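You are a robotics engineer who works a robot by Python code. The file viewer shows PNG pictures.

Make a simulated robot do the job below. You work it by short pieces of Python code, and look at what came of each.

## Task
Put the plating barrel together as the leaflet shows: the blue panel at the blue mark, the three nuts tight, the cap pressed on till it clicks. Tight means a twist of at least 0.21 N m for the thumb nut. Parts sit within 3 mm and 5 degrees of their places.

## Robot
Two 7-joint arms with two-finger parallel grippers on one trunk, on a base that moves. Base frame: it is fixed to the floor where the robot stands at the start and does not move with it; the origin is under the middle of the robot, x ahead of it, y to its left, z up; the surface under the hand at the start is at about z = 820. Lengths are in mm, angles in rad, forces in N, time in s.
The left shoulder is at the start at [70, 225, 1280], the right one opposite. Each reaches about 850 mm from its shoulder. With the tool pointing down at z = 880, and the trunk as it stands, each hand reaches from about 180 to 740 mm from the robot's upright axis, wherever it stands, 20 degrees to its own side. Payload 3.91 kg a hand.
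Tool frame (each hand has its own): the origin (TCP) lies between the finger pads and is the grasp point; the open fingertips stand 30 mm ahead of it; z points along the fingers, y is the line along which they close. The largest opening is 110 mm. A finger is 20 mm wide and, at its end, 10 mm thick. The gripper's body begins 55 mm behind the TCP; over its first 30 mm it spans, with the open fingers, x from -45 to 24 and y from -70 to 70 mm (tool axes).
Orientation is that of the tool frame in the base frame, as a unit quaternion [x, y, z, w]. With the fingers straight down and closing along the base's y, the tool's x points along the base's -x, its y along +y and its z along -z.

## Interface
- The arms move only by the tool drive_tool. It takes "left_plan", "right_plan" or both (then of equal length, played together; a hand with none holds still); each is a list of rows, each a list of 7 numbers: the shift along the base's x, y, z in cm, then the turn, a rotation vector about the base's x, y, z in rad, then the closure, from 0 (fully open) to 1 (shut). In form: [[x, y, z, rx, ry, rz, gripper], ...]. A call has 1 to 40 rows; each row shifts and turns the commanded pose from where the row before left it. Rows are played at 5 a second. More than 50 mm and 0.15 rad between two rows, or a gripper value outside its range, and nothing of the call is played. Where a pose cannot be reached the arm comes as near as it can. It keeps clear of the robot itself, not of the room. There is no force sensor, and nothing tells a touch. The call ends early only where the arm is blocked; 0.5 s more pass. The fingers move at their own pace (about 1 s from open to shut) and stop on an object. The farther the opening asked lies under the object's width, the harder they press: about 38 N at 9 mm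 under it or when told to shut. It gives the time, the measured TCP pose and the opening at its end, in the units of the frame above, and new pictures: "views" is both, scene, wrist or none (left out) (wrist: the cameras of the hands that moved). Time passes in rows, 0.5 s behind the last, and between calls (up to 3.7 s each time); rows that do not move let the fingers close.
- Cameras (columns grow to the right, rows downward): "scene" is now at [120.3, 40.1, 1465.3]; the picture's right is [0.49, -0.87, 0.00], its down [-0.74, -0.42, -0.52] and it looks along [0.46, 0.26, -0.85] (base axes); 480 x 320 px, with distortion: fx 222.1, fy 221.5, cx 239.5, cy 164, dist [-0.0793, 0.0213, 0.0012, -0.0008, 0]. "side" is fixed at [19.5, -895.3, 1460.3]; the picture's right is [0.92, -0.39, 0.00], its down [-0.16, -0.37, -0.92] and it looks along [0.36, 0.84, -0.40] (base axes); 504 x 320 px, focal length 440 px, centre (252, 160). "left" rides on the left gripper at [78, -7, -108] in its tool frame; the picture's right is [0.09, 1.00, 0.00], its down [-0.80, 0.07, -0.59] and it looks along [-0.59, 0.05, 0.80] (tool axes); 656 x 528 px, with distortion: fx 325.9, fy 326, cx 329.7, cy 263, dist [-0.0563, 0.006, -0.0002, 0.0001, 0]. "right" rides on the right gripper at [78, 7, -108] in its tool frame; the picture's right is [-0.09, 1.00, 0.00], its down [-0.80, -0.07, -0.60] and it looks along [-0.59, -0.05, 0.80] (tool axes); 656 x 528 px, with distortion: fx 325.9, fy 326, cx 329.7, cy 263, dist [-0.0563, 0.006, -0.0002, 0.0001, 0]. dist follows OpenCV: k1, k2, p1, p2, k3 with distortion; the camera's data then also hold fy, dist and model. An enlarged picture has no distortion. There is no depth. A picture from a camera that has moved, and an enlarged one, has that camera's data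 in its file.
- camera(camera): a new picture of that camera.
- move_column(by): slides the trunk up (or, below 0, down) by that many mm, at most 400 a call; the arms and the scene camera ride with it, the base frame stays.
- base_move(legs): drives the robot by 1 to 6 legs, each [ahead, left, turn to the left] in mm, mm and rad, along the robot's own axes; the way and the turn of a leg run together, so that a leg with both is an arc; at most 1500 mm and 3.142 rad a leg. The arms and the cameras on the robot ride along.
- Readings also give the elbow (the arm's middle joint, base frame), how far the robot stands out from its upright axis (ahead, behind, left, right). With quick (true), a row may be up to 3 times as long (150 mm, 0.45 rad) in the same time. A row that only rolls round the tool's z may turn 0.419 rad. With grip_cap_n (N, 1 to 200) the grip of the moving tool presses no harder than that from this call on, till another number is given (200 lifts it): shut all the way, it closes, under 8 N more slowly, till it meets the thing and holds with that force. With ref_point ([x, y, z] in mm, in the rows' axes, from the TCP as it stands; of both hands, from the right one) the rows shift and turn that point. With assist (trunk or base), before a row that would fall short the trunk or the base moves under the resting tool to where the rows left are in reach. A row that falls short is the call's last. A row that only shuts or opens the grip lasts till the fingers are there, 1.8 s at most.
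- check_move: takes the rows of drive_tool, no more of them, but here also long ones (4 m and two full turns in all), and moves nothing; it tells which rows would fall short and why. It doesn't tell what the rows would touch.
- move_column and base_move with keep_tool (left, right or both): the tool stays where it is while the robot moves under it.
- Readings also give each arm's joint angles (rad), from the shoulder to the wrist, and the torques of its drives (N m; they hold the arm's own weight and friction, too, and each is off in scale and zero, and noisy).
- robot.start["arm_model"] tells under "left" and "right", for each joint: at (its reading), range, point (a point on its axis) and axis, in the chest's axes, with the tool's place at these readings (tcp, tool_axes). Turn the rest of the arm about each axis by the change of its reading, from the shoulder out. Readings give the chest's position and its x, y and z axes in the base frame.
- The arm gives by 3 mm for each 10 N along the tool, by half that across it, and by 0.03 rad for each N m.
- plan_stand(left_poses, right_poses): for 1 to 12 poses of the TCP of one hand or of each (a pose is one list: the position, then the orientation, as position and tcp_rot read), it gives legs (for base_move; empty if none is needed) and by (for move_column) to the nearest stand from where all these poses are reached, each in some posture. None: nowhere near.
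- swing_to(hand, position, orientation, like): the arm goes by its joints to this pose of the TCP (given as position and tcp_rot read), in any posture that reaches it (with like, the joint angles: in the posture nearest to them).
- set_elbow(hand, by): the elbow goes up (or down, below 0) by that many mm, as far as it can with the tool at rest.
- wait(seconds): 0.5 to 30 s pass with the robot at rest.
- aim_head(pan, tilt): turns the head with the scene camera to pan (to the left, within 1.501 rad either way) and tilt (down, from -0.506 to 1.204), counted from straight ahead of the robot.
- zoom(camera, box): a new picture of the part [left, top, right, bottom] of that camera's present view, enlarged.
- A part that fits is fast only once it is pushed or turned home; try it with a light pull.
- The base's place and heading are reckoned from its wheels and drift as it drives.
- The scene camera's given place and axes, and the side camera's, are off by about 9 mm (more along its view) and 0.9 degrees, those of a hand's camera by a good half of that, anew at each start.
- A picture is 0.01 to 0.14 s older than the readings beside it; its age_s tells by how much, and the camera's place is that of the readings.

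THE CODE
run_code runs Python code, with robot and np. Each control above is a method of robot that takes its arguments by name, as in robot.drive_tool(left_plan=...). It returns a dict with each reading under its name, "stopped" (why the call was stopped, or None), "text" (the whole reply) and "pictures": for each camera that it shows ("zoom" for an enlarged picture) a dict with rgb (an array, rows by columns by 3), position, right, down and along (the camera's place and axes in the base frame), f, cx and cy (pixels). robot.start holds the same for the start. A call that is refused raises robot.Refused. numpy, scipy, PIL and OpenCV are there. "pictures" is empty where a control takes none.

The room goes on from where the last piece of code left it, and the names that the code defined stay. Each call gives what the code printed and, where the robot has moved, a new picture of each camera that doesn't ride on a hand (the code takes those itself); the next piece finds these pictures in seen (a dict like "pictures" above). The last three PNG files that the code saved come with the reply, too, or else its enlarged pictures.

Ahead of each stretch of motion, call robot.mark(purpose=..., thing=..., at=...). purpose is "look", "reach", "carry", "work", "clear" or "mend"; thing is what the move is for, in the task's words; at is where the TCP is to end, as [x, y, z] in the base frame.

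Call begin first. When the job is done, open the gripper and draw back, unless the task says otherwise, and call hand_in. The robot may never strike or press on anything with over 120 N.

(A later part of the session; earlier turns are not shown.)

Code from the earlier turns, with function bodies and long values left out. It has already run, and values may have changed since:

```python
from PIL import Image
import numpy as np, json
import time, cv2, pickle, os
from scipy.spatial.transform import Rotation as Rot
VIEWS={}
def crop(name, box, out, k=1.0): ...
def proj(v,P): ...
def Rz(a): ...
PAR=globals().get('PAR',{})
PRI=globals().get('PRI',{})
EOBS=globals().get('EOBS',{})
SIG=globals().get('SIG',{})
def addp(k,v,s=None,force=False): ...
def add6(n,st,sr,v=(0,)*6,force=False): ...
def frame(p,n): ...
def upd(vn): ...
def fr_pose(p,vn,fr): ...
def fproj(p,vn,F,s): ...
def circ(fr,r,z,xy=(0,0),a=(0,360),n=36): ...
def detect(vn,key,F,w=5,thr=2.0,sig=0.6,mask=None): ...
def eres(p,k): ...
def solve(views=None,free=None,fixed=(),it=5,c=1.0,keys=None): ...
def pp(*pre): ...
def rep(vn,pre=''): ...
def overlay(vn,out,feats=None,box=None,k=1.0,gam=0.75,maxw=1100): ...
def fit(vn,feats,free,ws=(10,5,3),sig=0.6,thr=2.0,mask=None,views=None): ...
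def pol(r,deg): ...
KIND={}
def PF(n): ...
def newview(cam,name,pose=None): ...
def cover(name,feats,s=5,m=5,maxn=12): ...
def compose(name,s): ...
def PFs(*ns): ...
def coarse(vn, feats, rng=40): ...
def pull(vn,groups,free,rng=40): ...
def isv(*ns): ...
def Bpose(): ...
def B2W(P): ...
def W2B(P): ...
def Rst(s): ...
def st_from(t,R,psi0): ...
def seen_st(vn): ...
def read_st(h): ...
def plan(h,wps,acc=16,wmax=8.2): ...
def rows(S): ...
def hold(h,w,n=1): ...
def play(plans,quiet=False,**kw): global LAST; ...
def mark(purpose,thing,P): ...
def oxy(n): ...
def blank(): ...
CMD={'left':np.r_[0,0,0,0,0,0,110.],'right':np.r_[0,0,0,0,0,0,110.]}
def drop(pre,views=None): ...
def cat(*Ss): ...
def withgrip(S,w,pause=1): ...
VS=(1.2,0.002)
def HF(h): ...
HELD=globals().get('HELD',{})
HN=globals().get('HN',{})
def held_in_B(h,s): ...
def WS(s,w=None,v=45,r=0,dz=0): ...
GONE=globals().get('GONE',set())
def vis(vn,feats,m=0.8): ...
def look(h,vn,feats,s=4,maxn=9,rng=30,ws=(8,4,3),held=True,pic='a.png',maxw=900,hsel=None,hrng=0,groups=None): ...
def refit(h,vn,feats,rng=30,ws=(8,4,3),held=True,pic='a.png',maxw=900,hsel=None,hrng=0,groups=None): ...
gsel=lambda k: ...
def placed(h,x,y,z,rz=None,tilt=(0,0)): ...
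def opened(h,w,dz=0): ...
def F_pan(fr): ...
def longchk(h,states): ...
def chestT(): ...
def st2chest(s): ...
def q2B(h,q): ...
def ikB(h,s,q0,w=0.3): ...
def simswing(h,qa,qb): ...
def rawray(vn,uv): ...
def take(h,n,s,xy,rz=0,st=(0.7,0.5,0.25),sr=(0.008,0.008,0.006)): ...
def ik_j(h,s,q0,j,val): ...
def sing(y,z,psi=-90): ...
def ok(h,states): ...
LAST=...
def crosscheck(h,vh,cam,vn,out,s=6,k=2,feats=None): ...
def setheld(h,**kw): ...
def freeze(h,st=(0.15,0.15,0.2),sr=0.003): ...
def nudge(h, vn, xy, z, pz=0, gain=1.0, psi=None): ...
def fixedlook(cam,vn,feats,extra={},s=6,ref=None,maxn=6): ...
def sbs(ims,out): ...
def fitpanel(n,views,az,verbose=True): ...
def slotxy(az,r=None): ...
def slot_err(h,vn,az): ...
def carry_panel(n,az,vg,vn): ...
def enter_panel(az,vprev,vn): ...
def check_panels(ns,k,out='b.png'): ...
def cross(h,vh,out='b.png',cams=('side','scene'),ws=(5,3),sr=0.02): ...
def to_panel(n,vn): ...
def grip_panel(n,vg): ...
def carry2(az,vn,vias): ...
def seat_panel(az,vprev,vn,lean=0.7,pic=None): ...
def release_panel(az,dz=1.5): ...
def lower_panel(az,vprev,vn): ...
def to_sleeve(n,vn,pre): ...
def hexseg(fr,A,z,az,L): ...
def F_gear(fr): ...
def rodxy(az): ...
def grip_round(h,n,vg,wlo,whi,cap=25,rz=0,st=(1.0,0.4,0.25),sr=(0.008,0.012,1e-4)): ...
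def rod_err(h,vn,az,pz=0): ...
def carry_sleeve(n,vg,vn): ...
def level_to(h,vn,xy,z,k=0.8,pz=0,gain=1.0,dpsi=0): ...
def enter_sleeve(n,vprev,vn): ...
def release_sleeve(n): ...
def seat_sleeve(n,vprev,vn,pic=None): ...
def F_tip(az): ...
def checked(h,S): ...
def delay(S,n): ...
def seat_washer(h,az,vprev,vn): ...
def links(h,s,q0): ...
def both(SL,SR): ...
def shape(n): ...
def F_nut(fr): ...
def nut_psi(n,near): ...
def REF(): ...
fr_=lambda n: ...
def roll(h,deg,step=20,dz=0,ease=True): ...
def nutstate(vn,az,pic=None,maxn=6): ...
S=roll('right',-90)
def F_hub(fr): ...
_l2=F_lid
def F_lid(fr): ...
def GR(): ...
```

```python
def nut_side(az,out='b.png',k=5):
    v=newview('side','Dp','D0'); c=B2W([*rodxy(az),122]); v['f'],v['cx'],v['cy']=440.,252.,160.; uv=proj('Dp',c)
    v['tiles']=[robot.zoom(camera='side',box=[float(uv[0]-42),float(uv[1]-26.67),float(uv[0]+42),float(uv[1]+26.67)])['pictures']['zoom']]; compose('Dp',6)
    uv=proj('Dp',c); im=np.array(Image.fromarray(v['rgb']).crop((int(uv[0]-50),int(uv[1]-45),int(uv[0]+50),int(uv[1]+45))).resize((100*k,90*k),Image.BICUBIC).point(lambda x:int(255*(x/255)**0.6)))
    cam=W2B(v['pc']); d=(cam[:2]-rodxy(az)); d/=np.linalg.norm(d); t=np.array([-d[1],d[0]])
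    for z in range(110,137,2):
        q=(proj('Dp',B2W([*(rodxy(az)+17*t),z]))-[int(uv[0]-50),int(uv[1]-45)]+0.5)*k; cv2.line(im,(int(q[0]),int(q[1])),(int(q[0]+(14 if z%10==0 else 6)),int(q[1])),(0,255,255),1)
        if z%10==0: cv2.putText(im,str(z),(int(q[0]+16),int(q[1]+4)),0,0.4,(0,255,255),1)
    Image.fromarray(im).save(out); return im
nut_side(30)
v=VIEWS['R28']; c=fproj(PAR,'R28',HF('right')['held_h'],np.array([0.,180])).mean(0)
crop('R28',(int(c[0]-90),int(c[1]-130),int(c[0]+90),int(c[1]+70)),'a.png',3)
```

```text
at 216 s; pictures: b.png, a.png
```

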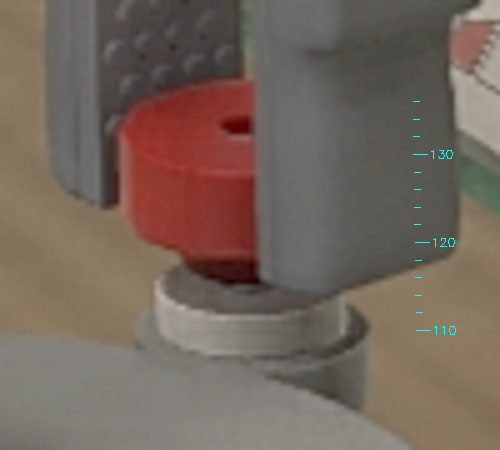

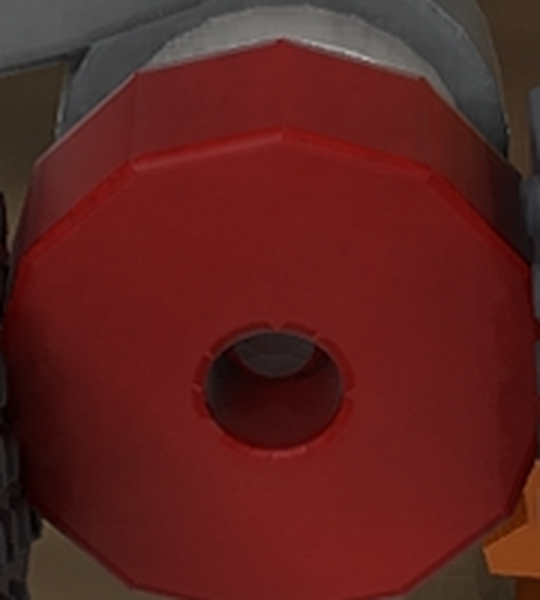

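```python
def unwind(deg,dz=0,w=40):
    S=opened('right',w,dz=dz); CMD_=CMD['right'].copy(); CMD['right']=S[-1].copy(); S2=roll('right',deg,23); CMD['right']=CMD_
    play({'right':checked('right',cat(S,S2))})
def nutfixed(n,az,zguess,yaw=None):
    # the nut's height on its rod from the side camera
    add6('x',(0.25,0.25,1.5),(0.003,0.003,1e-4),[*rodxy(az),zguess,0,0,0],force=True)
    Fx={'x_o':circ('B:x',13.75,14.8,a=(100,260),n=20),'x_h':circ('B:x','nut_h','nutH',n=16),'x_b':circ('B:x',13.75,'nutB0',a=(-70,70),n=20),'x_t':circ('B:x',13.75,14.8,a=(-70,70),n=20)}
    im=nut_side(az)
    for w in(3,2):
        for k,f in Fx.items(): detect('Dp',k,f,w,thr=3)
        solve(['Dp'],isv('x'),keys=lambda k:k[1].startswith('x_'))
    print('side: nut foot %.2f'%PAR['x.z'],end=' '); rep('Dp','x_'); drop('',['Dp']); return PAR['x.z']
unwind(309,dz=1.8)
nutfixed('nutA',30,118.8)
setheld('right',z=118.8-CMD['right'][2],rz=np.radians(60+300)); add6(HN['right'],(1,1,1),(0.005,0.005,0.1),[0,0,PAR['hnutA.z'],0,0,np.radians(120)],force=True)
def GRs(): return [g for g in GR() if not any(k.split('_')[0] in list(HELD.values())+list(GONE) for k in g)]
look('right','R29',REF(),s=3,maxn=9,groups=GRs(),hrng=12,maxw=800); rod_err('right','R29',30)
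```

```text
right t 219.4 read [ 59.65  35.52 153.36 -40.71  -0.59  -0.71] read-cmd [-0.52  0.61  0.56  0.12 -0.45 -0.71] w 40.4 
   q [2.023, -0.084, -2.279, 1.496, -0.859, 0.483, -2.402] tq [16.29, 2.9, 4.34, -1.83, -0.03, 0.17, 0.01] stopped None
side: nut foot 118.90 Dp x_o:12/-0.0/0.2 x_h:2/-1.6/1.6 x_b:7/0.2/0.3 x_t:7/0.1/0.3
hnutA x=0.15(0.09) y=0.53(0.04) z=-34.65(0.12) rx=0.00d(0.21) ry=0.37d(0.23) rz=120.72d(0.44)
R29 held_h:20/-0.4/0.5 held_b0:5/-0.0/0.0 held_b30:5/-0.6/1.4 held_b60:5/-1.2/1.2 held_b90:5/0.4/0.7 held_b120:5/0.0/0.0 held_f150:5/0.1/0.1 held_f180:5/-0.2/0.2 held_f210:5/0.1/0.1 held_f240:5/0.6/0.6 held_f270:5/0.1/0.1 held_f300:5/-0.2/0.2 held_f330:5/0.1/0.1
part foot [ 60.31  34.5  118.36] tilt [-0.83 -1.23] yaw 80.14
n 315 med 0.71 inl 0.64 sig [0.03 0.05 0.03]
seen [ 58.94  34.84 152.99 -40.57  -1.07  -1.52] seen-cmd [-1.23 -0.07  0.18  0.26 -0.93 -1.52]
rod err [ 0.06 -0.29] foot z 118.36 tilt [-1.23  0.83]
at 219 s; pictures: scene, side, b.png, a.png
```

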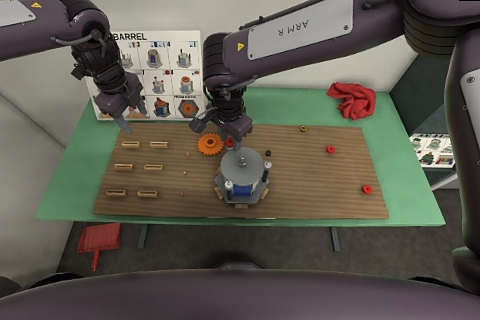

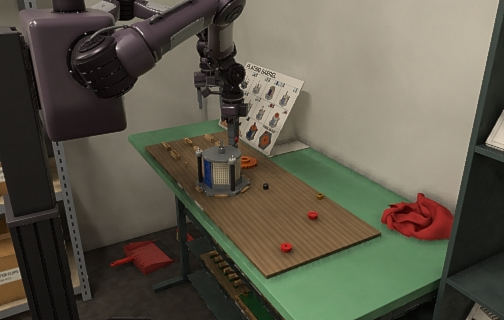

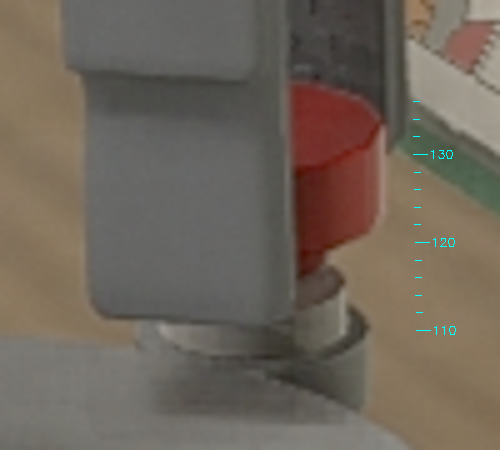

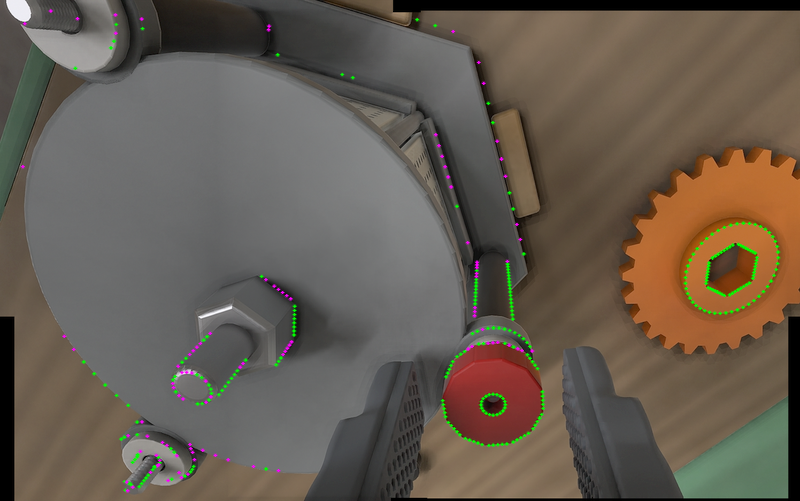

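```python
add6('K',1e-3,1e-6,[PAR['B.'+a] for a in['x','y','z','rx','ry','rz']],force=True)
ONBOARD={'gear','nutB','nutC','collar','cap'}
_frp=fr_pose
def fr_pose(p,vn,fr):
    if fr.startswith('B:o') and fr[3:] in ONBOARD:
        t,R=frame(p,'K'); a,b=frame(p,fr[2:]); return t+R@a,R@b
    return _frp(p,vn,fr)
def oxy(n): return W2B(fr_pose(PAR,None,'B:o'+n)[0])[:2]
def BARREL(): return {k:f for k,f in REF().items() if k.split('_')[0] not in ONBOARD}
def track(out='b.png',ws=(4,3,2)):
    Fb=BARREL(); Fk=PFs(*[n for n in ONBOARD if n!='cap' and n not in HELD.values()])
    Fb={k:f for k,f in Fb.items() if not k.startswith(('lid_hb','w'))}
    newview('side','Dp','D0'); cover('Dp',vis('Dp',Fb),6,m=6,maxn=4)
    add6('B',(2,2,0.1),(0.002,0.002,0.03),[PAR['B.'+a] for a in['x','y','z','rx','ry','rz']],force=True)
    newview('scene','Sp'); add6('Sp',2,0.004,[PAR['S2.'+a] for a in['x','y','z','rx','ry','rz']],force=True); upd('Sp')
    cover('Sp',vis('Sp',{**Fb,**Fk}),6,m=6,maxn=8)
    pull('Sp',[vis('Sp',Fb)],isv('Sp'),25)
    for w in ws:
        for k,f in vis('Dp',Fb).items(): detect('Dp',k,f,w,thr=3)
        for k,f in vis('Sp',{**Fb,**Fk}).items(): detect('Sp',k,f,w,thr=3)
        solve(['Dp','Sp'],isv('B','Sp'),it=3,c=0.8)
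    t,R=frame(PAR,'K'); a,b=frame(PAR,'B'); print('barrel on the board',R.T@(a-t),np.degrees(Rot.from_matrix(R.T@b).as_rotvec()),'sig',[round(SIG['B.'+q],3) for q in('x','y','rz')])
    i2=overlay('Sp',out,k=1.0); sbs([overlay('Dp',out,k=1.3),i2],out); drop('',['Dp','Sp'])
Wc={h:(B2W(CMD[h][:3]),Bpose()[1]@Rst(CMD[h])) for h in CMD}
def rebase():
    for h in CMD: CMD[h][:6]=st_from(*Wc[h],CMD[h][3])
track(); rebase()
```

```text
barrel on the board [-0.26 -0.33  0.01] [-0.02 -0.18  0.09] sig [0.072, 0.113, 0.001]
at 219 s; pictures: b.png
```

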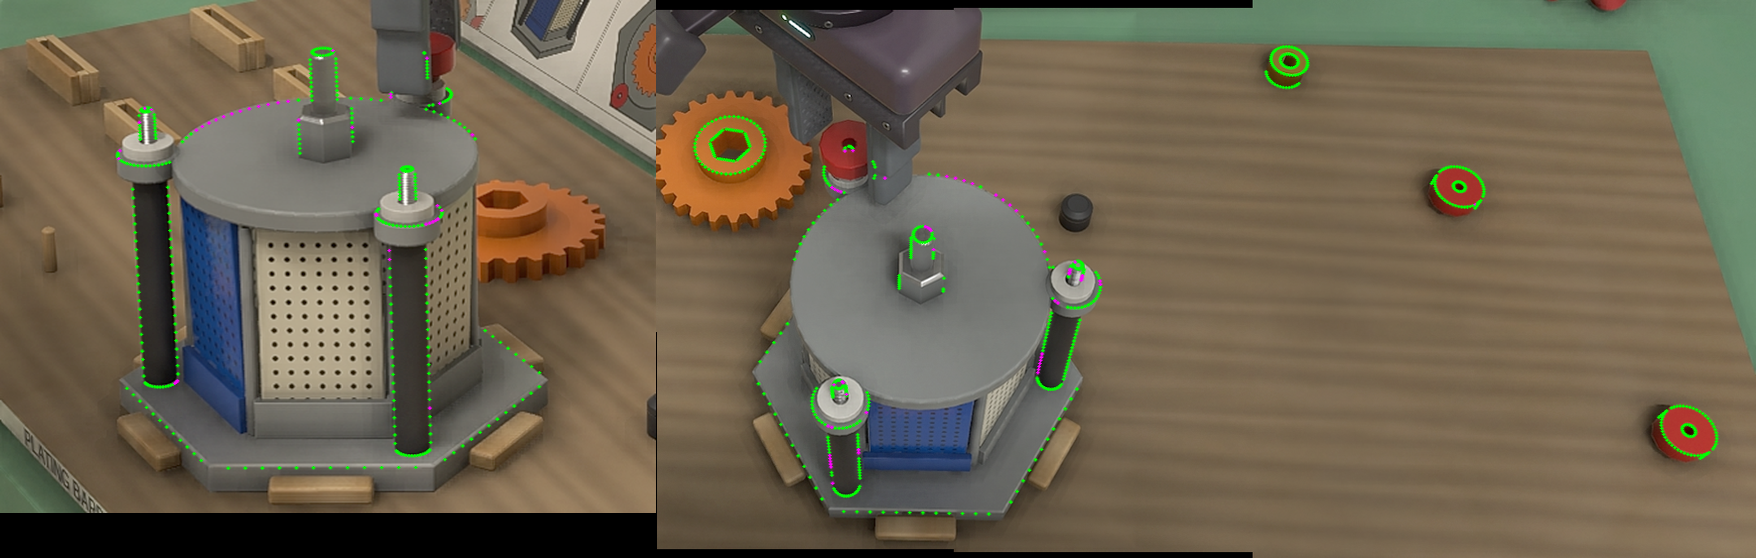

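```python
for a in('rx','ry','z'): PAR['B.'+a]=PAR['K.'+a]
import inspect
def track(out='b.png',ws=(3,2)):
    Wc={h:(B2W(CMD[h][:3]),Bpose()[1]@Rst(CMD[h])) for h in CMD}
    Fb=BARREL(); Fk=PFs(*[n for n in ONBOARD if n!='cap' and n not in HELD.values()])
    Fb={k:f for k,f in Fb.items() if not k.startswith(('lid_hb','w','lid_o'))}
    newview('side','Dp','D0'); cover('Dp',vis('Dp',Fb),6,m=6,maxn=4)
    add6('B',(1,1,0.01),(1e-5,1e-5,0.02),[PAR['B.'+a] for a in['x','y','z','rx','ry','rz']],force=True)
    newview('scene','Sp'); add6('Sp',2,0.004,[PAR['S2.'+a] for a in['x','y','z','rx','ry','rz']],force=True); upd('Sp')
    cover('Sp',vis('Sp',{**Fb,**Fk}),6,m=6,maxn=8)
    pull('Sp',[vis('Sp',Fb)],isv('Sp'),25)
    for a in('x','y','rz'): PRI['olid.'+a]=(0,0.3 if a!='rz' else 0.005)
    for w in (4,)+ws:
        for k,f in vis('Dp',Fb).items(): detect('Dp',k,f,w,thr=3)
        for k,f in vis('Sp',{**Fb,**Fk}).items(): detect('Sp',k,f,w,thr=3)
        solve(['Dp','Sp'],lambda n:n.split('.')[0] in('B','Sp') or n in('olid.x','olid.y','olid.rz'),it=3,c=0.8)
    t,R=frame(PAR,'K'); a,b=frame(PAR,'B'); print('barrel on the board',R.T@(a-t),np.degrees(Rot.from_matrix(R.T@b).as_rotvec())); pp('olid')
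    if out: i2=overlay('Sp',out,k=1.0); sbs([overlay('Dp',out,k=1.3),i2],out)
    drop('',['Dp','Sp'])
    for h in CMD: CMD[h][:6]=st_from(*Wc[h],CMD[h][3])
PAR['olid.rx']=PAR['olid.ry']=0
track(None)
def refit(h,vn,feats,rng=30,ws=(8,4,3),held=True,pic='a.png',maxw=900,hsel=None,hrng=0,groups=None):
    best=None; ks=[vn+'.'+a for a in['x','y','z','rx','ry','rz']]; v=VIEWS[vn]
    dc=B2W(v['cmd'][:3])-v['tcp']
    starts=[np.zeros(3),dc,np.array([0,0,1.5]),np.array([0,0,-1.5]),dc+[0,0,2.5]]
    for i,t in enumerate(starts):
        for k,x in zip(ks,[*t,0,0,0]): PAR[k]=x
        drop('',[vn]); Fs=vis(vn,feats); pri={k:PRI[k] for k in ks}
        for k in ks[3:]: PRI[k]=(0,0.0002)
        PRI[ks[2]]=(t[2],0.05)
        if rng: pull(vn,[Fs],isv(vn),rng)
        PRI[ks[2]]=pri[ks[2]]
        fit(vn,Fs,isv(vn),ws=ws[:1]); PRI.update(pri); Fs=vis(vn,feats); drop('',[vn]); fit(vn,Fs,isv(vn),ws=ws[1:])
        r=np.concatenate([eres(PAR,k) for k in EOBS if k[0]==vn]); sc=np.exp(-0.5*(r/0.7)**2).sum()-sum((PAR[k]/pri[k][1])**2 for k in ks)
        if best is None or sc>best[0]: best=(sc,{k:PAR[k] for k in ks},{k:EOBS[k] for k in EOBS if k[0]==vn},(np.abs(r)<1).mean())
        if i>=1 and best[3]>0.85: break
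    drop('',[vn]); PAR.update(best[1]); EOBS.update(best[2]); upd(vn)
    if held and HELD.get(h):
        Fh={k:f for k,f in vis(vn,HF(h)).items() if hsel is None or hsel(k[5:])}
        if hrng: pull(vn,[Fh],isv(HN[h]),hrng)
        fit(vn,Fh,isv(HN[h]),ws=(6,3)); pp(HN[h])
        a,b=held_in_B(h,seen_st(vn)); print('part foot',a,'tilt',np.degrees(np.cross([0,0,1],b[:,2])[:2]),'yaw',round(np.degrees(np.arctan2(b[1,0],b[0,0])),2))
    r=np.concatenate([eres(PAR,k) for k in EOBS if k[0]==vn and not k[1].startswith('held')]); print('n',len(r),'med',round(np.median(np.abs(r)),2),'inl',round((np.abs(r)<1).mean(),2),'sig',np.array([SIG[vn+'.'+a] for a in 'xyz']))
    s_=seen_st(vn); print('seen',s_,'seen-cmd',s_-CMD[h][:6])
    if pic: overlay(vn,pic,maxw=maxw)
    else: blank()
refit('right','R29',REF(),maxw=800); rod_err('right','R29',30)
refit('right','R28',REF(),held=False,pic=None)
```

```text
barrel on the board [-0.33 -0.27 -0.  ] [-0.   -0.    0.03]
olid x=-0.29(0.06) y=0.32(0.06) z=94.98(0.05) rx=0.00d(0.04) ry=0.00d(0.04) rz=0.15d(0.07)
hnutA x=0.15(0.09) y=0.53(0.04) z=-34.65(0.12) rx=0.00d(0.21) ry=0.37d(0.23) rz=120.73d(0.44)
part foot [ 61.15  33.98 120.44] tilt [-0.25 -0.26] yaw 79.81
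n 263 med 0.52 inl 0.7 sig [0.04 0.05 0.04]
seen [ 60.37  33.97 155.09 -40.92  -0.5   -0.54] seen-cmd [-0.64 -1.13  2.48 -0.07 -0.37 -0.72]
rod err [ 0.9  -0.81] foot z 120.44 tilt [-0.26  0.25]
n 224 med 0.73 inl 0.59 sig [0.02 0.03 0.08]
seen [  60.64   34.06  154.3  -350.13    0.18   -0.88] seen-cmd [  -0.36   -1.04    1.69 -309.27    0.31   -1.06]
at 219 s; pictures: a.png, z.png
```

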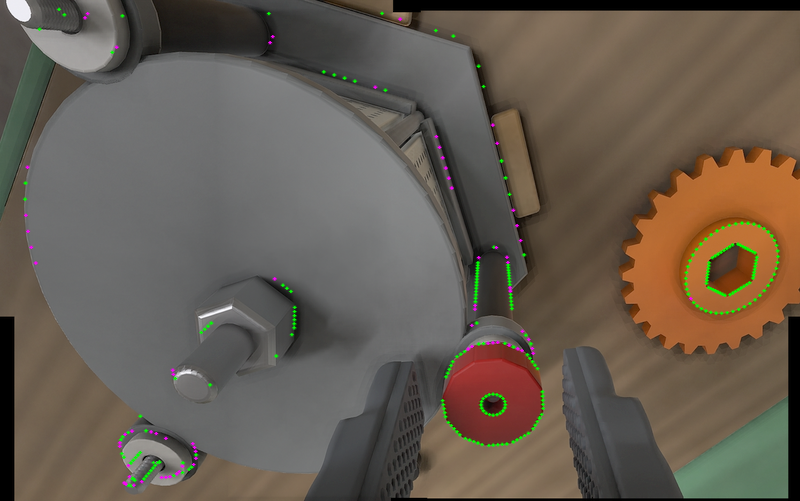

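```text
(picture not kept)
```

```python
print([t['position'].tolist() for t in VIEWS['R29']['tiles']][:9],VIEWS['R29']['pos'])
look('right','R30',BARREL(),s=3,maxn=9,maxw=800); rod_err('right','R30',30)
overlay('R30','b.png',vis('R30',REF()),maxw=1200); os.remove('a.png')
```

```text
[[418.5, 371.1, 1091.2], [418.5, 371.1, 1091.2], [418.5, 371.1, 1091.2], [418.5, 371.1, 1091.2], [418.5, 371.1, 1091.2], [418.5, 371.1, 1091.2]] [ 418.5  371.1 1091.2]
hnutA x=0.13(0.09) y=0.53(0.04) z=-34.64(0.12) rx=-0.03d(0.21) ry=0.38d(0.23) rz=120.65d(0.44)
part foot [ 59.94  35.26 119.26] tilt [-0.33 -0.37] yaw 79.34
n 349 med 0.72 inl 0.64 sig [0.02 0.04 0.04]
seen [ 59.09  35.29 153.89 -41.31  -0.56  -0.67] seen-cmd [-1.91  0.18  1.28 -0.46 -0.44 -0.85]
rod err [-0.31  0.47] foot z 119.26 tilt [-0.37  0.33]
at 219 s; pictures: b.png
```

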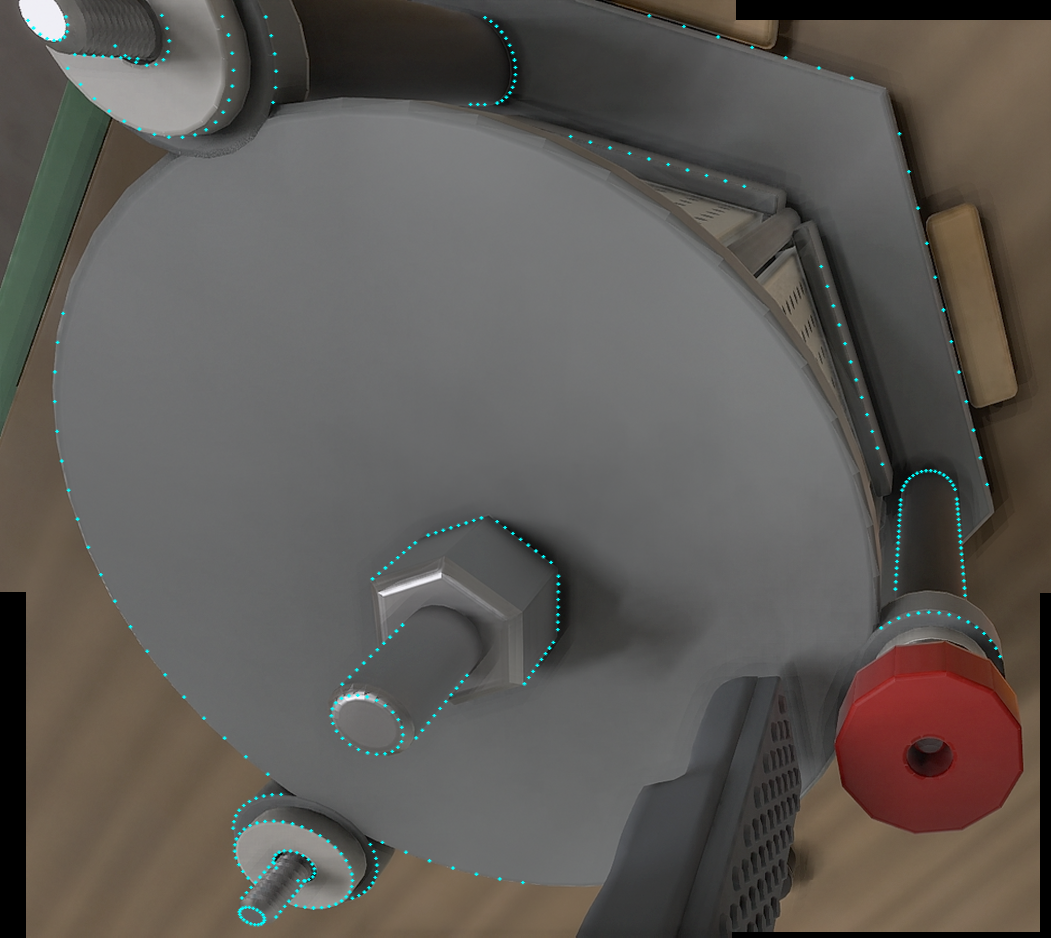

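```python
def regrip(vn,zoff=34.2,k=1.0):
    h='right'; s=seen_st(vn); a,b=held_in_B(h,s); CMD[h][:6]=s
    t=s.copy(); t[4:6]*=(1-k); t[:2]=a[:2]; t[2]=a[2]+zoff
    S=plan(h,[WS(t,v=4)]); S[:,6]=np.linspace(CMD[h][6],34,len(S))
    return withgrip(S,0,pause=0)
def stroke(S0,deg,step=23):
    c=CMD['right'].copy(); CMD['right']=S0[-1].copy(); S=roll('right',deg,step); CMD['right']=c
    play({'right':checked('right',cat(S0,S))},grip_cap_n=18)
stroke(regrip('R30'),-312)
look('right','R31',BARREL(),s=3,maxn=6,maxw=700); rod_err('right','R31',30); nutfixed('nutA',30,118)
```

```text
right t 224.1 read [  60.6    34.89  152.16 -353.     -0.13    0.27] read-cmd [ 0.65 -0.37 -1.3   0.32 -0.13  0.27] w 25.4 
   q [1.721, 0.058, -1.873, 1.377, -1.311, 0.199, 2.777] tq [17.52, 0.28, 7.3, -0.29, -0.13, 0.48, 0.0] stopped None
hnutA x=0.58(0.11) y=-0.04(0.05) z=-34.28(0.17) rx=0.11d(0.25) ry=0.08d(0.24) rz=121.27d(0.62)
part foot [ 60.14  34.96 118.12] tilt [0.09 0.33] yaw 128.52
n 210 med 0.55 inl 0.78 sig [0.03 0.04 0.1 ]
seen [  59.7    34.93  152.4  -352.75   -0.01    0.24] seen-cmd [-0.24 -0.33 -1.06  0.56 -0.01  0.24]
rod err [-0.11  0.17] foot z 118.12 tilt [ 0.33 -0.09]
side: nut foot 117.86 Dp x_o:11/-0.0/0.1 x_h:9/0.2/0.2 x_b:10/0.4/0.4 x_t:8/-0.9/1.0
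at 224 s; pictures: scene, side, a.png, b.png
```

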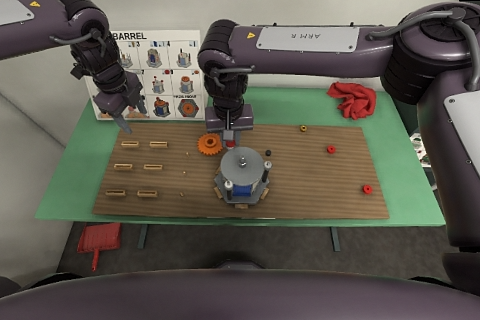

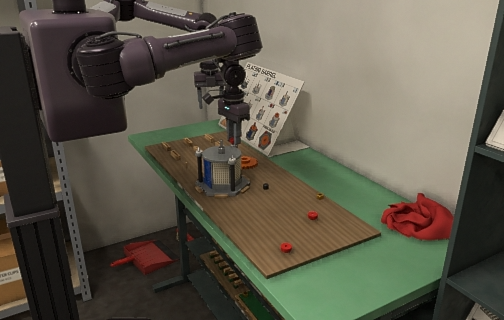

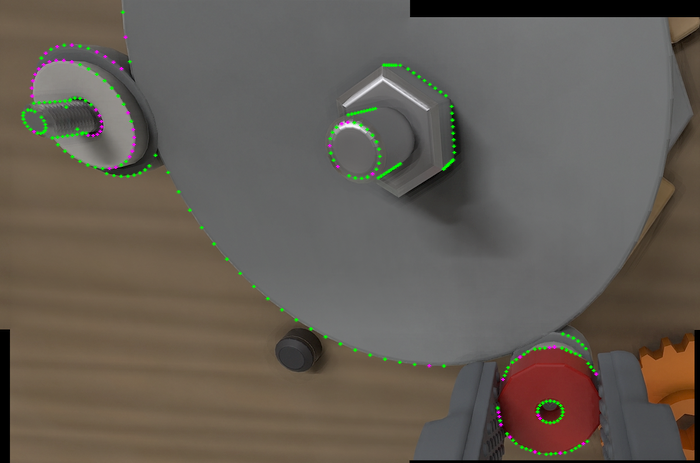

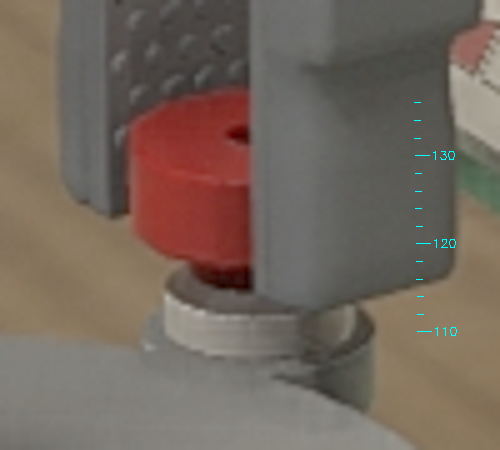

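```python
def cycle(back,fwd,dz):
    c=CMD['right'].copy(); S0=opened('right',38,dz=dz); CMD['right']=S0[-1].copy(); S1=withgrip(roll('right',back,23.5),0,pause=0); CMD['right']=S1[-1].copy(); S2=roll('right',-fwd,23.5); CMD['right']=c
    S=cat(S0,S1,S2); print(len(S)-1,'rows'); play({'right':checked('right',S)},grip_cap_n=18)
cycle(330,330,-1.6)
look('right','R32',BARREL(),s=3,maxn=6,pic=None); rod_err('right','R32',30); nutfixed('nutA',30,116.8)
```

```text
36 rows
right t 233.7 read [  60.88   35.56  150.06 -352.66   -0.02    0.38] read-cmd [ 0.93  0.3  -1.8   0.66 -0.02  0.38] w 26.2 
   q [1.735, 0.045, -1.906, 1.372, -1.283, 0.225, 2.78] tq [16.57, 1.86, 6.63, -0.9, -0.13, 0.0, 0.02] stopped None
hnutA x=1.00(0.10) y=-0.14(0.05) z=-34.38(0.14) rx=-0.01d(0.24) ry=0.07d(0.24) rz=118.22d(0.53)
part foot [ 62.07  34.01 116.52] tilt [-0.21  0.38] yaw 125.66
n 177 med 0.58 inl 0.66 sig [0.03 0.04 0.11]
seen [  61.24   34.14  150.9  -352.56   -0.2     0.31] seen-cmd [ 1.3  -1.12 -0.96  0.75 -0.2   0.31]
rod err [ 1.82 -0.77] foot z 116.52 tilt [0.38 0.21]
side: nut foot 117.17 Dp x_o:12/-0.1/0.2 x_h:9/0.3/0.3 x_b:10/0.3/0.3 x_t:9/-1.0/1.0
at 234 s; pictures: scene, side, z.png, b.png
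```

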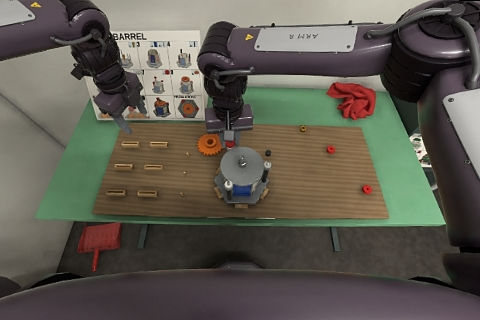

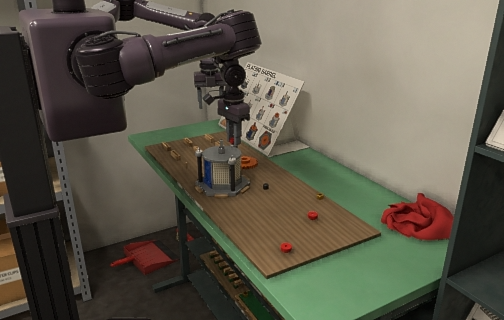

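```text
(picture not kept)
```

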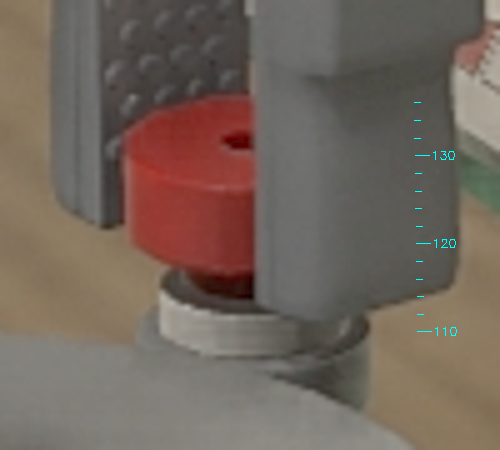

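```python
cycle(330,235,-1.3)
look('right','R33',BARREL(),s=3,maxn=6,pic='a.png',maxw=600); rod_err('right','R33',30); nutfixed('nutA',30,116)
```

```text
31 rows
right t 241.6 read [  60.62   35.09  148.66 -258.16   -0.43    0.26] read-cmd [ 0.68 -0.17 -1.9   0.16 -0.43  0.26] w 26.9 
   q [1.772, 0.038, -1.951, 1.391, -1.239, 0.258, 1.155] tq [16.06, 0.66, 6.53, -0.6, -0.29, 0.33, 0.04] stopped None
hnutA x=-0.04(0.08) y=-0.08(0.05) z=-32.88(0.11) rx=0.02d(0.23) ry=-0.13d(0.23) rz=118.87d(0.45)
part foot [ 60.06  32.34 116.09] tilt [-0.15  0.16] yaw -139.14
n 205 med 0.77 inl 0.55 sig [0.05 0.04 0.06]
seen [  60.04   32.52  148.96 -258.01   -0.27    0.11] seen-cmd [ 0.09 -2.74 -1.6   0.3  -0.27  0.11]
rod err [-0.19 -2.45] foot z 116.09 tilt [0.16 0.15]
side: nut foot 116.43 Dp x_o:13/0.4/0.4 x_h:16/0.2/0.2 x_b:12/0.3/0.3 x_t:8/-0.4/0.8
at 242 s; pictures: scene, side, a.png, b.png
```

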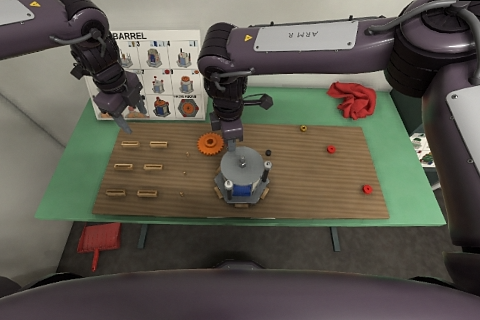

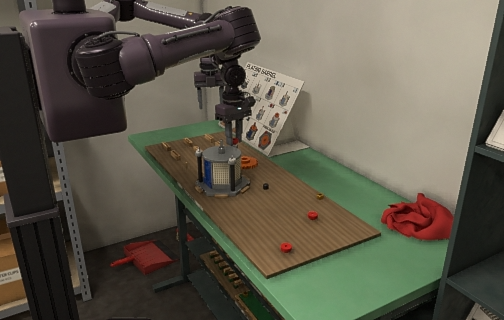

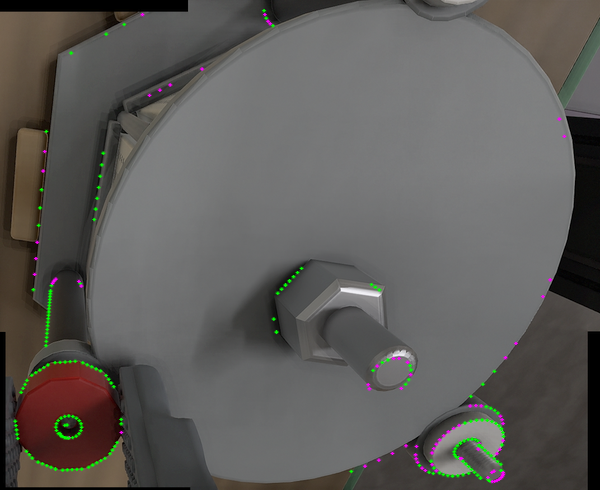

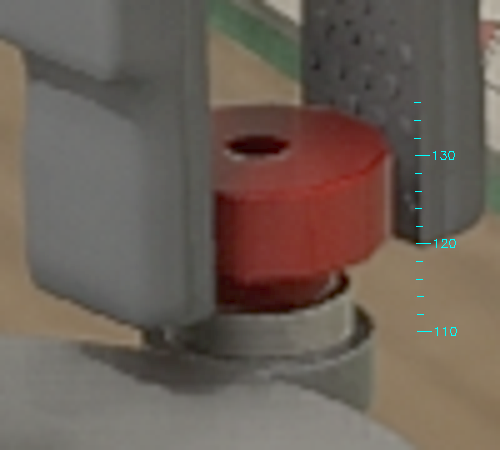

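```python
def twist(deg,step=15):
    play({'right':checked('right',roll('right',-deg,step))},quiet=True)
    print('psi cmd %.1f read %.1f'%(CMD['right'][3],read_st('right')[3]),'j7',LAST['right_joint angles'][6],'tq',LAST['right_joint torques'],'w',LAST['right_grip_width'])
twist(95,20); nutfixed('nutA',30,116)
```

```text
psi cmd -353.3 read -352.9 j7 2.782 tq [19.91, 1.09, 7.93, -1.01, -0.11, 0.06, -0.01] w 26.9
side: nut foot 116.19 Dp x_o:11/-0.2/0.2 x_h:9/0.2/0.2 x_b:10/0.4/0.4 x_t:7/-0.9/0.9
at 244 s; pictures: scene, side, b.png
```

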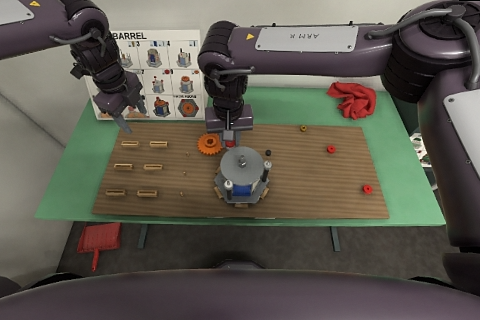

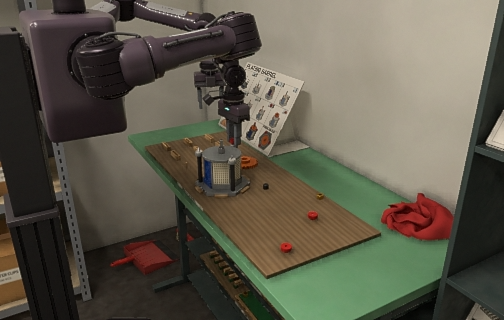

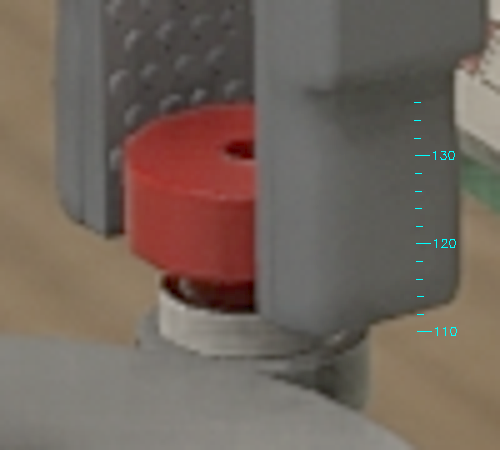

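```python
cycle(330,120,-1.2); nutfixed('nutA',30,116)
```

```text
27 rows
right t 251.2 read [  60.99   35.65  150.16 -143.22    0.06    0.18] read-cmd [1.04 0.39 0.8  0.09 0.06 0.18] w 26.7 
   q [1.789, 0.031, -1.983, 1.398, -1.203, 0.279, -0.834] tq [15.75, 2.32, 5.77, -1.14, 0.15, -0.08, -0.01] stopped None
side: nut foot 115.88 Dp x_o:15/0.5/0.5 x_h:16/0.5/0.5 x_b:16/0.6/0.6 x_t:16/-0.5/0.5
at 251 s; pictures: scene, side, b.png
```

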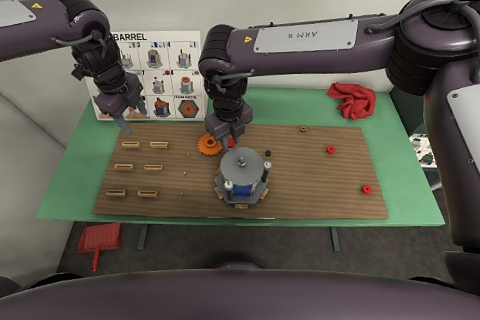

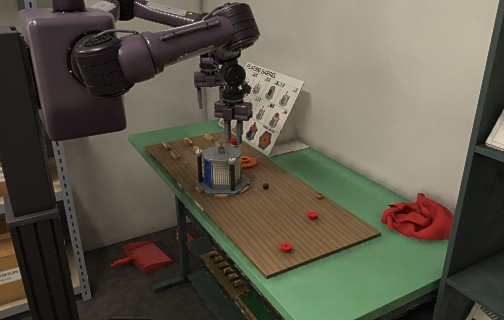

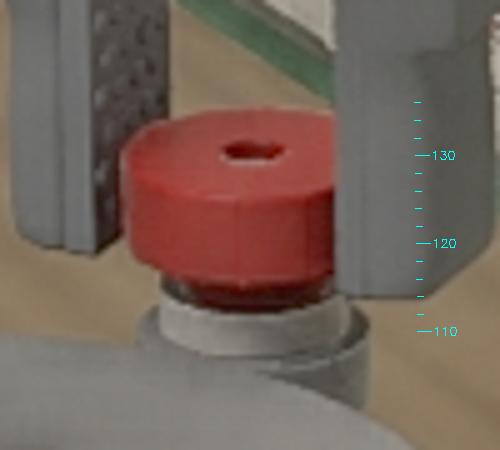

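```python
def nut_angle(out=None):
    vn='Rn'; newview('right',vn); n=HN['right']; F={k:f for k,f in HF('right').items()}; cover(vn,F,4,m=8,maxn=1)
    base={k:PAR[k] for k in PAR if k.startswith(n+'.')}; best=None
    pull(vn,[{'h':F['held_h']}],lambda k:k in(n+'.x',n+'.y'),12); b2={k:PAR[k] for k in base}
    for a in range(0,30,5):
        PAR.update(b2); PAR[n+'.rz']=np.radians(a); PRI[n+'.rz']=(np.radians(a),0.2); drop('',[vn])
        fit(vn,vis(vn,F),lambda k:k in(n+'.x',n+'.y',n+'.z',n+'.rz'),ws=(4,2.5))
        r=np.concatenate([eres(PAR,k) for k in EOBS if k[0]==vn]); sc=np.exp(-0.5*(r/0.5)**2).sum()
        if best is None or sc>best[0]: best=(sc,{k:PAR[k] for k in base},{k:EOBS[k] for k in EOBS if k[0]==vn},len(r))
    drop('',[vn]); PAR.update(best[1]); EOBS.update(best[2])
    if out: overlay(vn,out,maxw=500)
    drop('',[vn]); a=np.degrees(PAR[n+'.rz'])%30
    print('nut in hand: angle %.1f x %.2f y %.2f z %.2f score %.0f/%d'%(a,PAR[n+'.x'],PAR[n+'.y'],PAR[n+'.z'],best[0],best[3])); return a
add6('hnutA',(1,1,2),(1e-3,1e-3,0.2),[0,0,-33.5,0,0,0],force=True)
a0=nut_angle('a.png')
for i in range(5):
    twist(40,14); a1=nut_angle('b.png')
    if abs(LAST['right_joint torques'][6])>0.12 or abs((a1-a0+15)%30-15)>4: break
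    a0=a1
```

```text
nut in hand: angle 4.1 x -0.06 y -0.08 z -34.58 score 57/69
psi cmd -183.3 read -182.9 j7 -0.169 tq [14.81, 1.28, 6.15, 0.06, 0.0, 0.31, 0.11] w 26.7
nut in hand: angle 3.9 x 0.02 y -0.06 z -34.67 score 59/71
psi cmd -223.3 read -222.9 j7 0.532 tq [14.95, 1.63, 4.99, 0.01, -0.81, 0.43, 0.13] w 25.4
nut in hand: angle 8.6 x -0.67 y -0.07 z -33.61 score 56/70
at 255 s; pictures: scene, side, a.png, b.png
```

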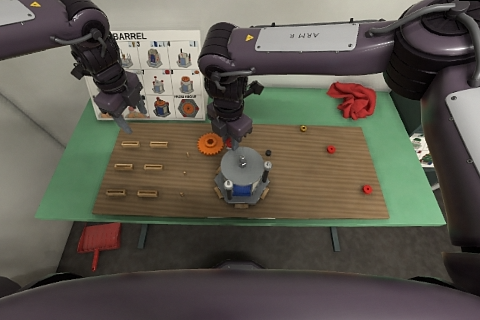

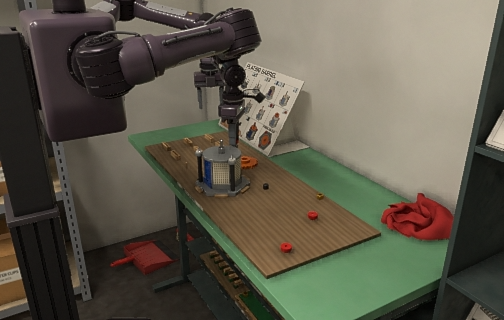

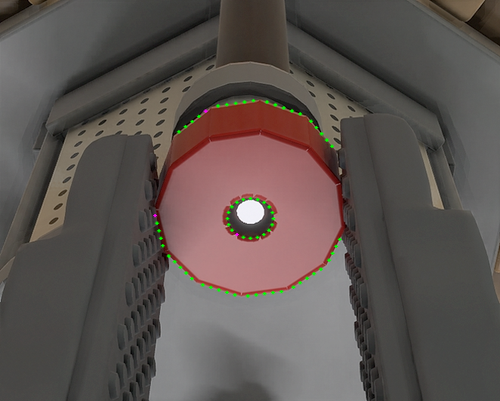

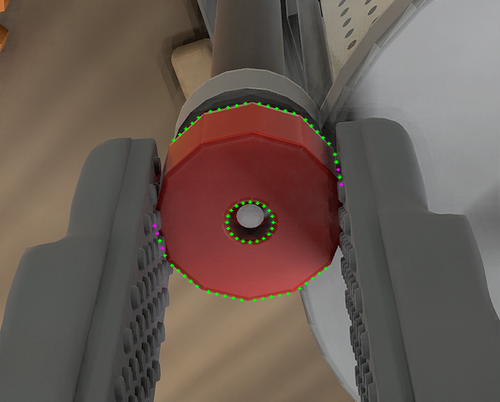

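```python
play({'right':hold('right',0,2)},grip_cap_n=200)
a0=nut_angle()
twist(12,6); a1=nut_angle('b.png')
```

```text
right t 255.1 read [  60.17   35.54  149.46 -223.02   -0.11   -0.17] read-cmd [ 0.22  0.28  0.1   0.29 -0.11 -0.17] w 25.0 
   q [1.756, 0.045, -1.93, 1.389, -1.257, 0.237, 0.534] tq [15.19, 0.78, 5.4, -0.13, -0.56, 0.6, 0.0] stopped None
nut in hand: angle 8.6 x -0.65 y -0.06 z -33.66 score 56/63
psi cmd -235.3 read -234.5 j7 0.742 tq [14.39, 1.14, 5.89, 0.01, -0.38, 0.36, 0.26] w 25.0
nut in hand: angle 8.7 x -0.69 y -0.06 z -33.59 score 57/68
at 256 s; pictures: scene, side, b.png
```

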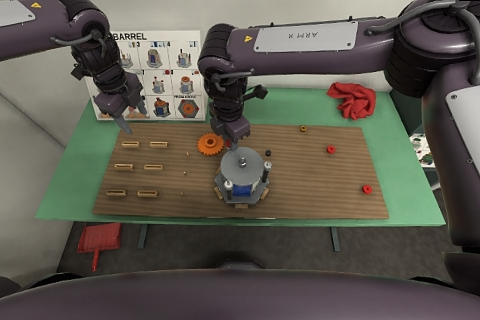

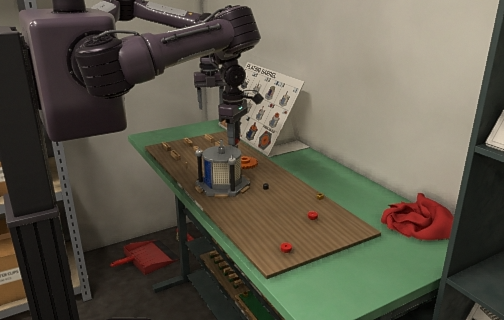

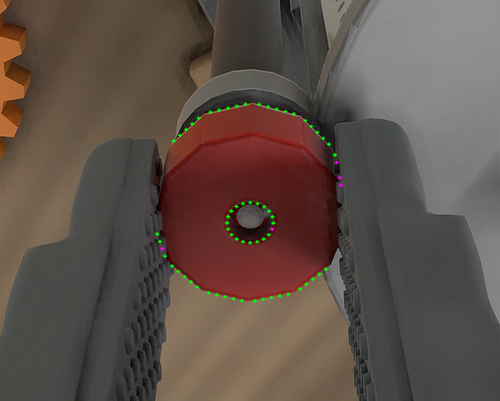

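```python
twist(10,5); a1=nut_angle('b.png')
```

```text
psi cmd -245.3 read -244.2 j7 0.899 tq [14.25, 0.77, 5.66, -0.05, -0.48, 0.74, 0.33] w 25.0
nut in hand: angle 8.7 x -0.64 y -0.07 z -33.70 score 54/64
at 257 s; pictures: scene, side, b.png
```

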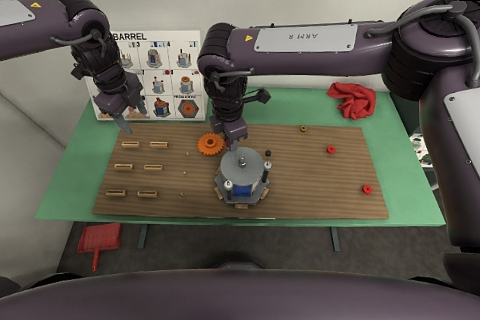

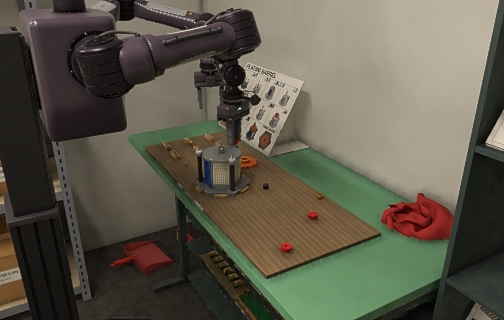

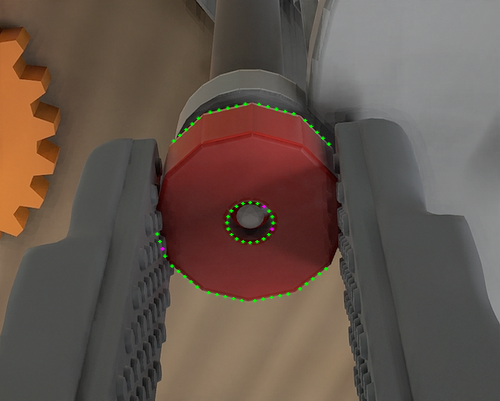

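```python
twist(6,3); a1=nut_angle(); nutfixed('nutA',30,115.7)
```

```text
psi cmd -251.3 read -250.1 j7 1.021 tq [15.28, 1.79, 6.14, 0.07, -0.64, 0.8, 0.43] w 25.2
nut in hand: angle 9.3 x -0.69 y -0.07 z -33.74 score 53/65
side: nut foot 115.60 Dp x_o:12/0.1/0.4 x_h:15/0.3/0.4 x_b:11/0.2/0.3 x_t:10/-0.2/0.3
at 257 s; pictures: scene, side, b.png
```

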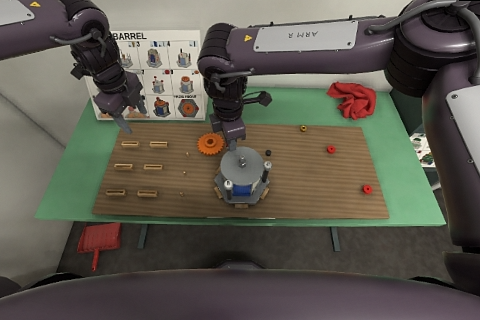

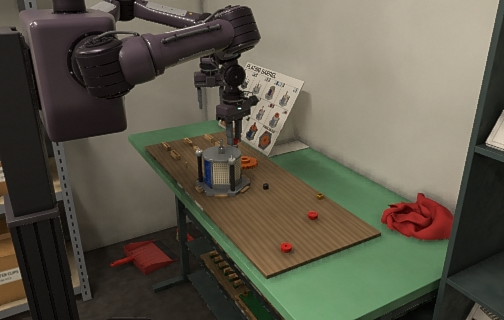

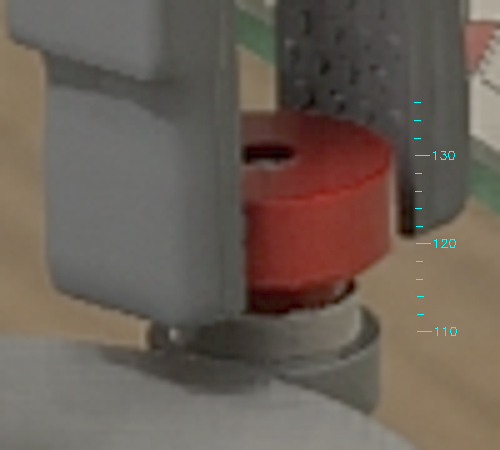

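```python
import inspect
for n in ['nutA','nutB','nutC','gear','collar','cap']:
    pp('o'+n)
    try: print(n, oxy(n), KIND.get(n))
    except Exception as e: print(n,e)
print({k:round(v,2) for k,v in PAR.items() if '.' not in k})
from PIL import Image
a=robot.camera(camera='scene')['pictures']['scene']['rgb']; b=robot.camera(camera='side')['pictures']['side']['rgb']
im=np.zeros((320,984,3),np.uint8); im[:,:480]=a; im[:,480:]=b
Image.fromarray(im).resize((1476,480),Image.LANCZOS).save('a.png')
c=robot.camera(camera='right')['pictures']['right']['rgb']; Image.fromarray(c).save('b.png')
print(LAST['right_joint angles'])
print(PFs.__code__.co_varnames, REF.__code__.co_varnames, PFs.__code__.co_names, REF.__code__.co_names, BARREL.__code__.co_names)
print(list(VIEWS.keys())[-12:])
```

```text
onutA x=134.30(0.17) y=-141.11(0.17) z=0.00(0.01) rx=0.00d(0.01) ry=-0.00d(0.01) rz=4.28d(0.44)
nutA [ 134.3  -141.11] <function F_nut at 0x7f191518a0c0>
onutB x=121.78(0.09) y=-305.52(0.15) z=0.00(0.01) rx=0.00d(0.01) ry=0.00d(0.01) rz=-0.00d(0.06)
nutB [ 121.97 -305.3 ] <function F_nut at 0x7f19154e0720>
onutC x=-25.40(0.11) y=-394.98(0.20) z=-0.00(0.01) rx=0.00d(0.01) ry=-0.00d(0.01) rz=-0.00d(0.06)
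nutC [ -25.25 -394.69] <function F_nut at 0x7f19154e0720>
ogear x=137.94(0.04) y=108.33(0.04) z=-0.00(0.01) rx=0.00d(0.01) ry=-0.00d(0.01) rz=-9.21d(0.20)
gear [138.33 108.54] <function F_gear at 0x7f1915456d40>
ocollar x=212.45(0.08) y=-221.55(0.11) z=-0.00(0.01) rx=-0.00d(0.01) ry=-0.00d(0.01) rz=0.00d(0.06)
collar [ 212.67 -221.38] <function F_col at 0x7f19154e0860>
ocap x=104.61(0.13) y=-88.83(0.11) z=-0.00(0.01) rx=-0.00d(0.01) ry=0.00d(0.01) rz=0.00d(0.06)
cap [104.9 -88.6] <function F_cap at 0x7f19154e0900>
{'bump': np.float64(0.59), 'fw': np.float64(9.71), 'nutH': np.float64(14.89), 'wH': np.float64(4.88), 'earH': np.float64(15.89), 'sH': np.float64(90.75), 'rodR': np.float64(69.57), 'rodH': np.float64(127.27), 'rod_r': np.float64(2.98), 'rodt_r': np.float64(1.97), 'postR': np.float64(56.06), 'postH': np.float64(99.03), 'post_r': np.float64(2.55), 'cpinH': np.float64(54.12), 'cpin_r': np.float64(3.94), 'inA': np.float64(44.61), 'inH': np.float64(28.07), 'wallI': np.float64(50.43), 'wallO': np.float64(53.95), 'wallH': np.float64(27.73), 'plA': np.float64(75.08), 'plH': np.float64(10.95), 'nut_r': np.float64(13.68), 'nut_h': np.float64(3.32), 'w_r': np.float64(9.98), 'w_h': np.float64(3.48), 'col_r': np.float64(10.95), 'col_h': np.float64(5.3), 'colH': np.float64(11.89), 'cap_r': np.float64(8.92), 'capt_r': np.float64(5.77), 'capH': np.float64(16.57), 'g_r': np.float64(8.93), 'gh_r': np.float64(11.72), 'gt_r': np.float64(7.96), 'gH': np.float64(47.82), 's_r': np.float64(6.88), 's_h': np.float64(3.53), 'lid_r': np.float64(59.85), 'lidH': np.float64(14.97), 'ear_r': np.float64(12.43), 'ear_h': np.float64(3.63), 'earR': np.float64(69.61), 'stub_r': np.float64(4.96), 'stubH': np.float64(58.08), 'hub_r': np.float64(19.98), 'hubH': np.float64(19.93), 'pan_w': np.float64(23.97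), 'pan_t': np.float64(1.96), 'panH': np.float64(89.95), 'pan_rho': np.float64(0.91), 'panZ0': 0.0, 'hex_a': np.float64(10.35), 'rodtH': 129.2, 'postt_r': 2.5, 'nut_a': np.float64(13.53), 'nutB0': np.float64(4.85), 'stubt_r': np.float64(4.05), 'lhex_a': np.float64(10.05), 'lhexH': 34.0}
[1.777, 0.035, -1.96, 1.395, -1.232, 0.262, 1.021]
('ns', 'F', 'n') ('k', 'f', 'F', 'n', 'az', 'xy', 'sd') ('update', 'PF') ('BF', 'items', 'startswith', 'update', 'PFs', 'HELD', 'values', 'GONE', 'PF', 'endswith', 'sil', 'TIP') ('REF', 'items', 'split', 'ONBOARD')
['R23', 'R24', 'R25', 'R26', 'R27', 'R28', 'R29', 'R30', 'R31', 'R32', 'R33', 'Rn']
at 257 s; pictures: a.png, b.png
```

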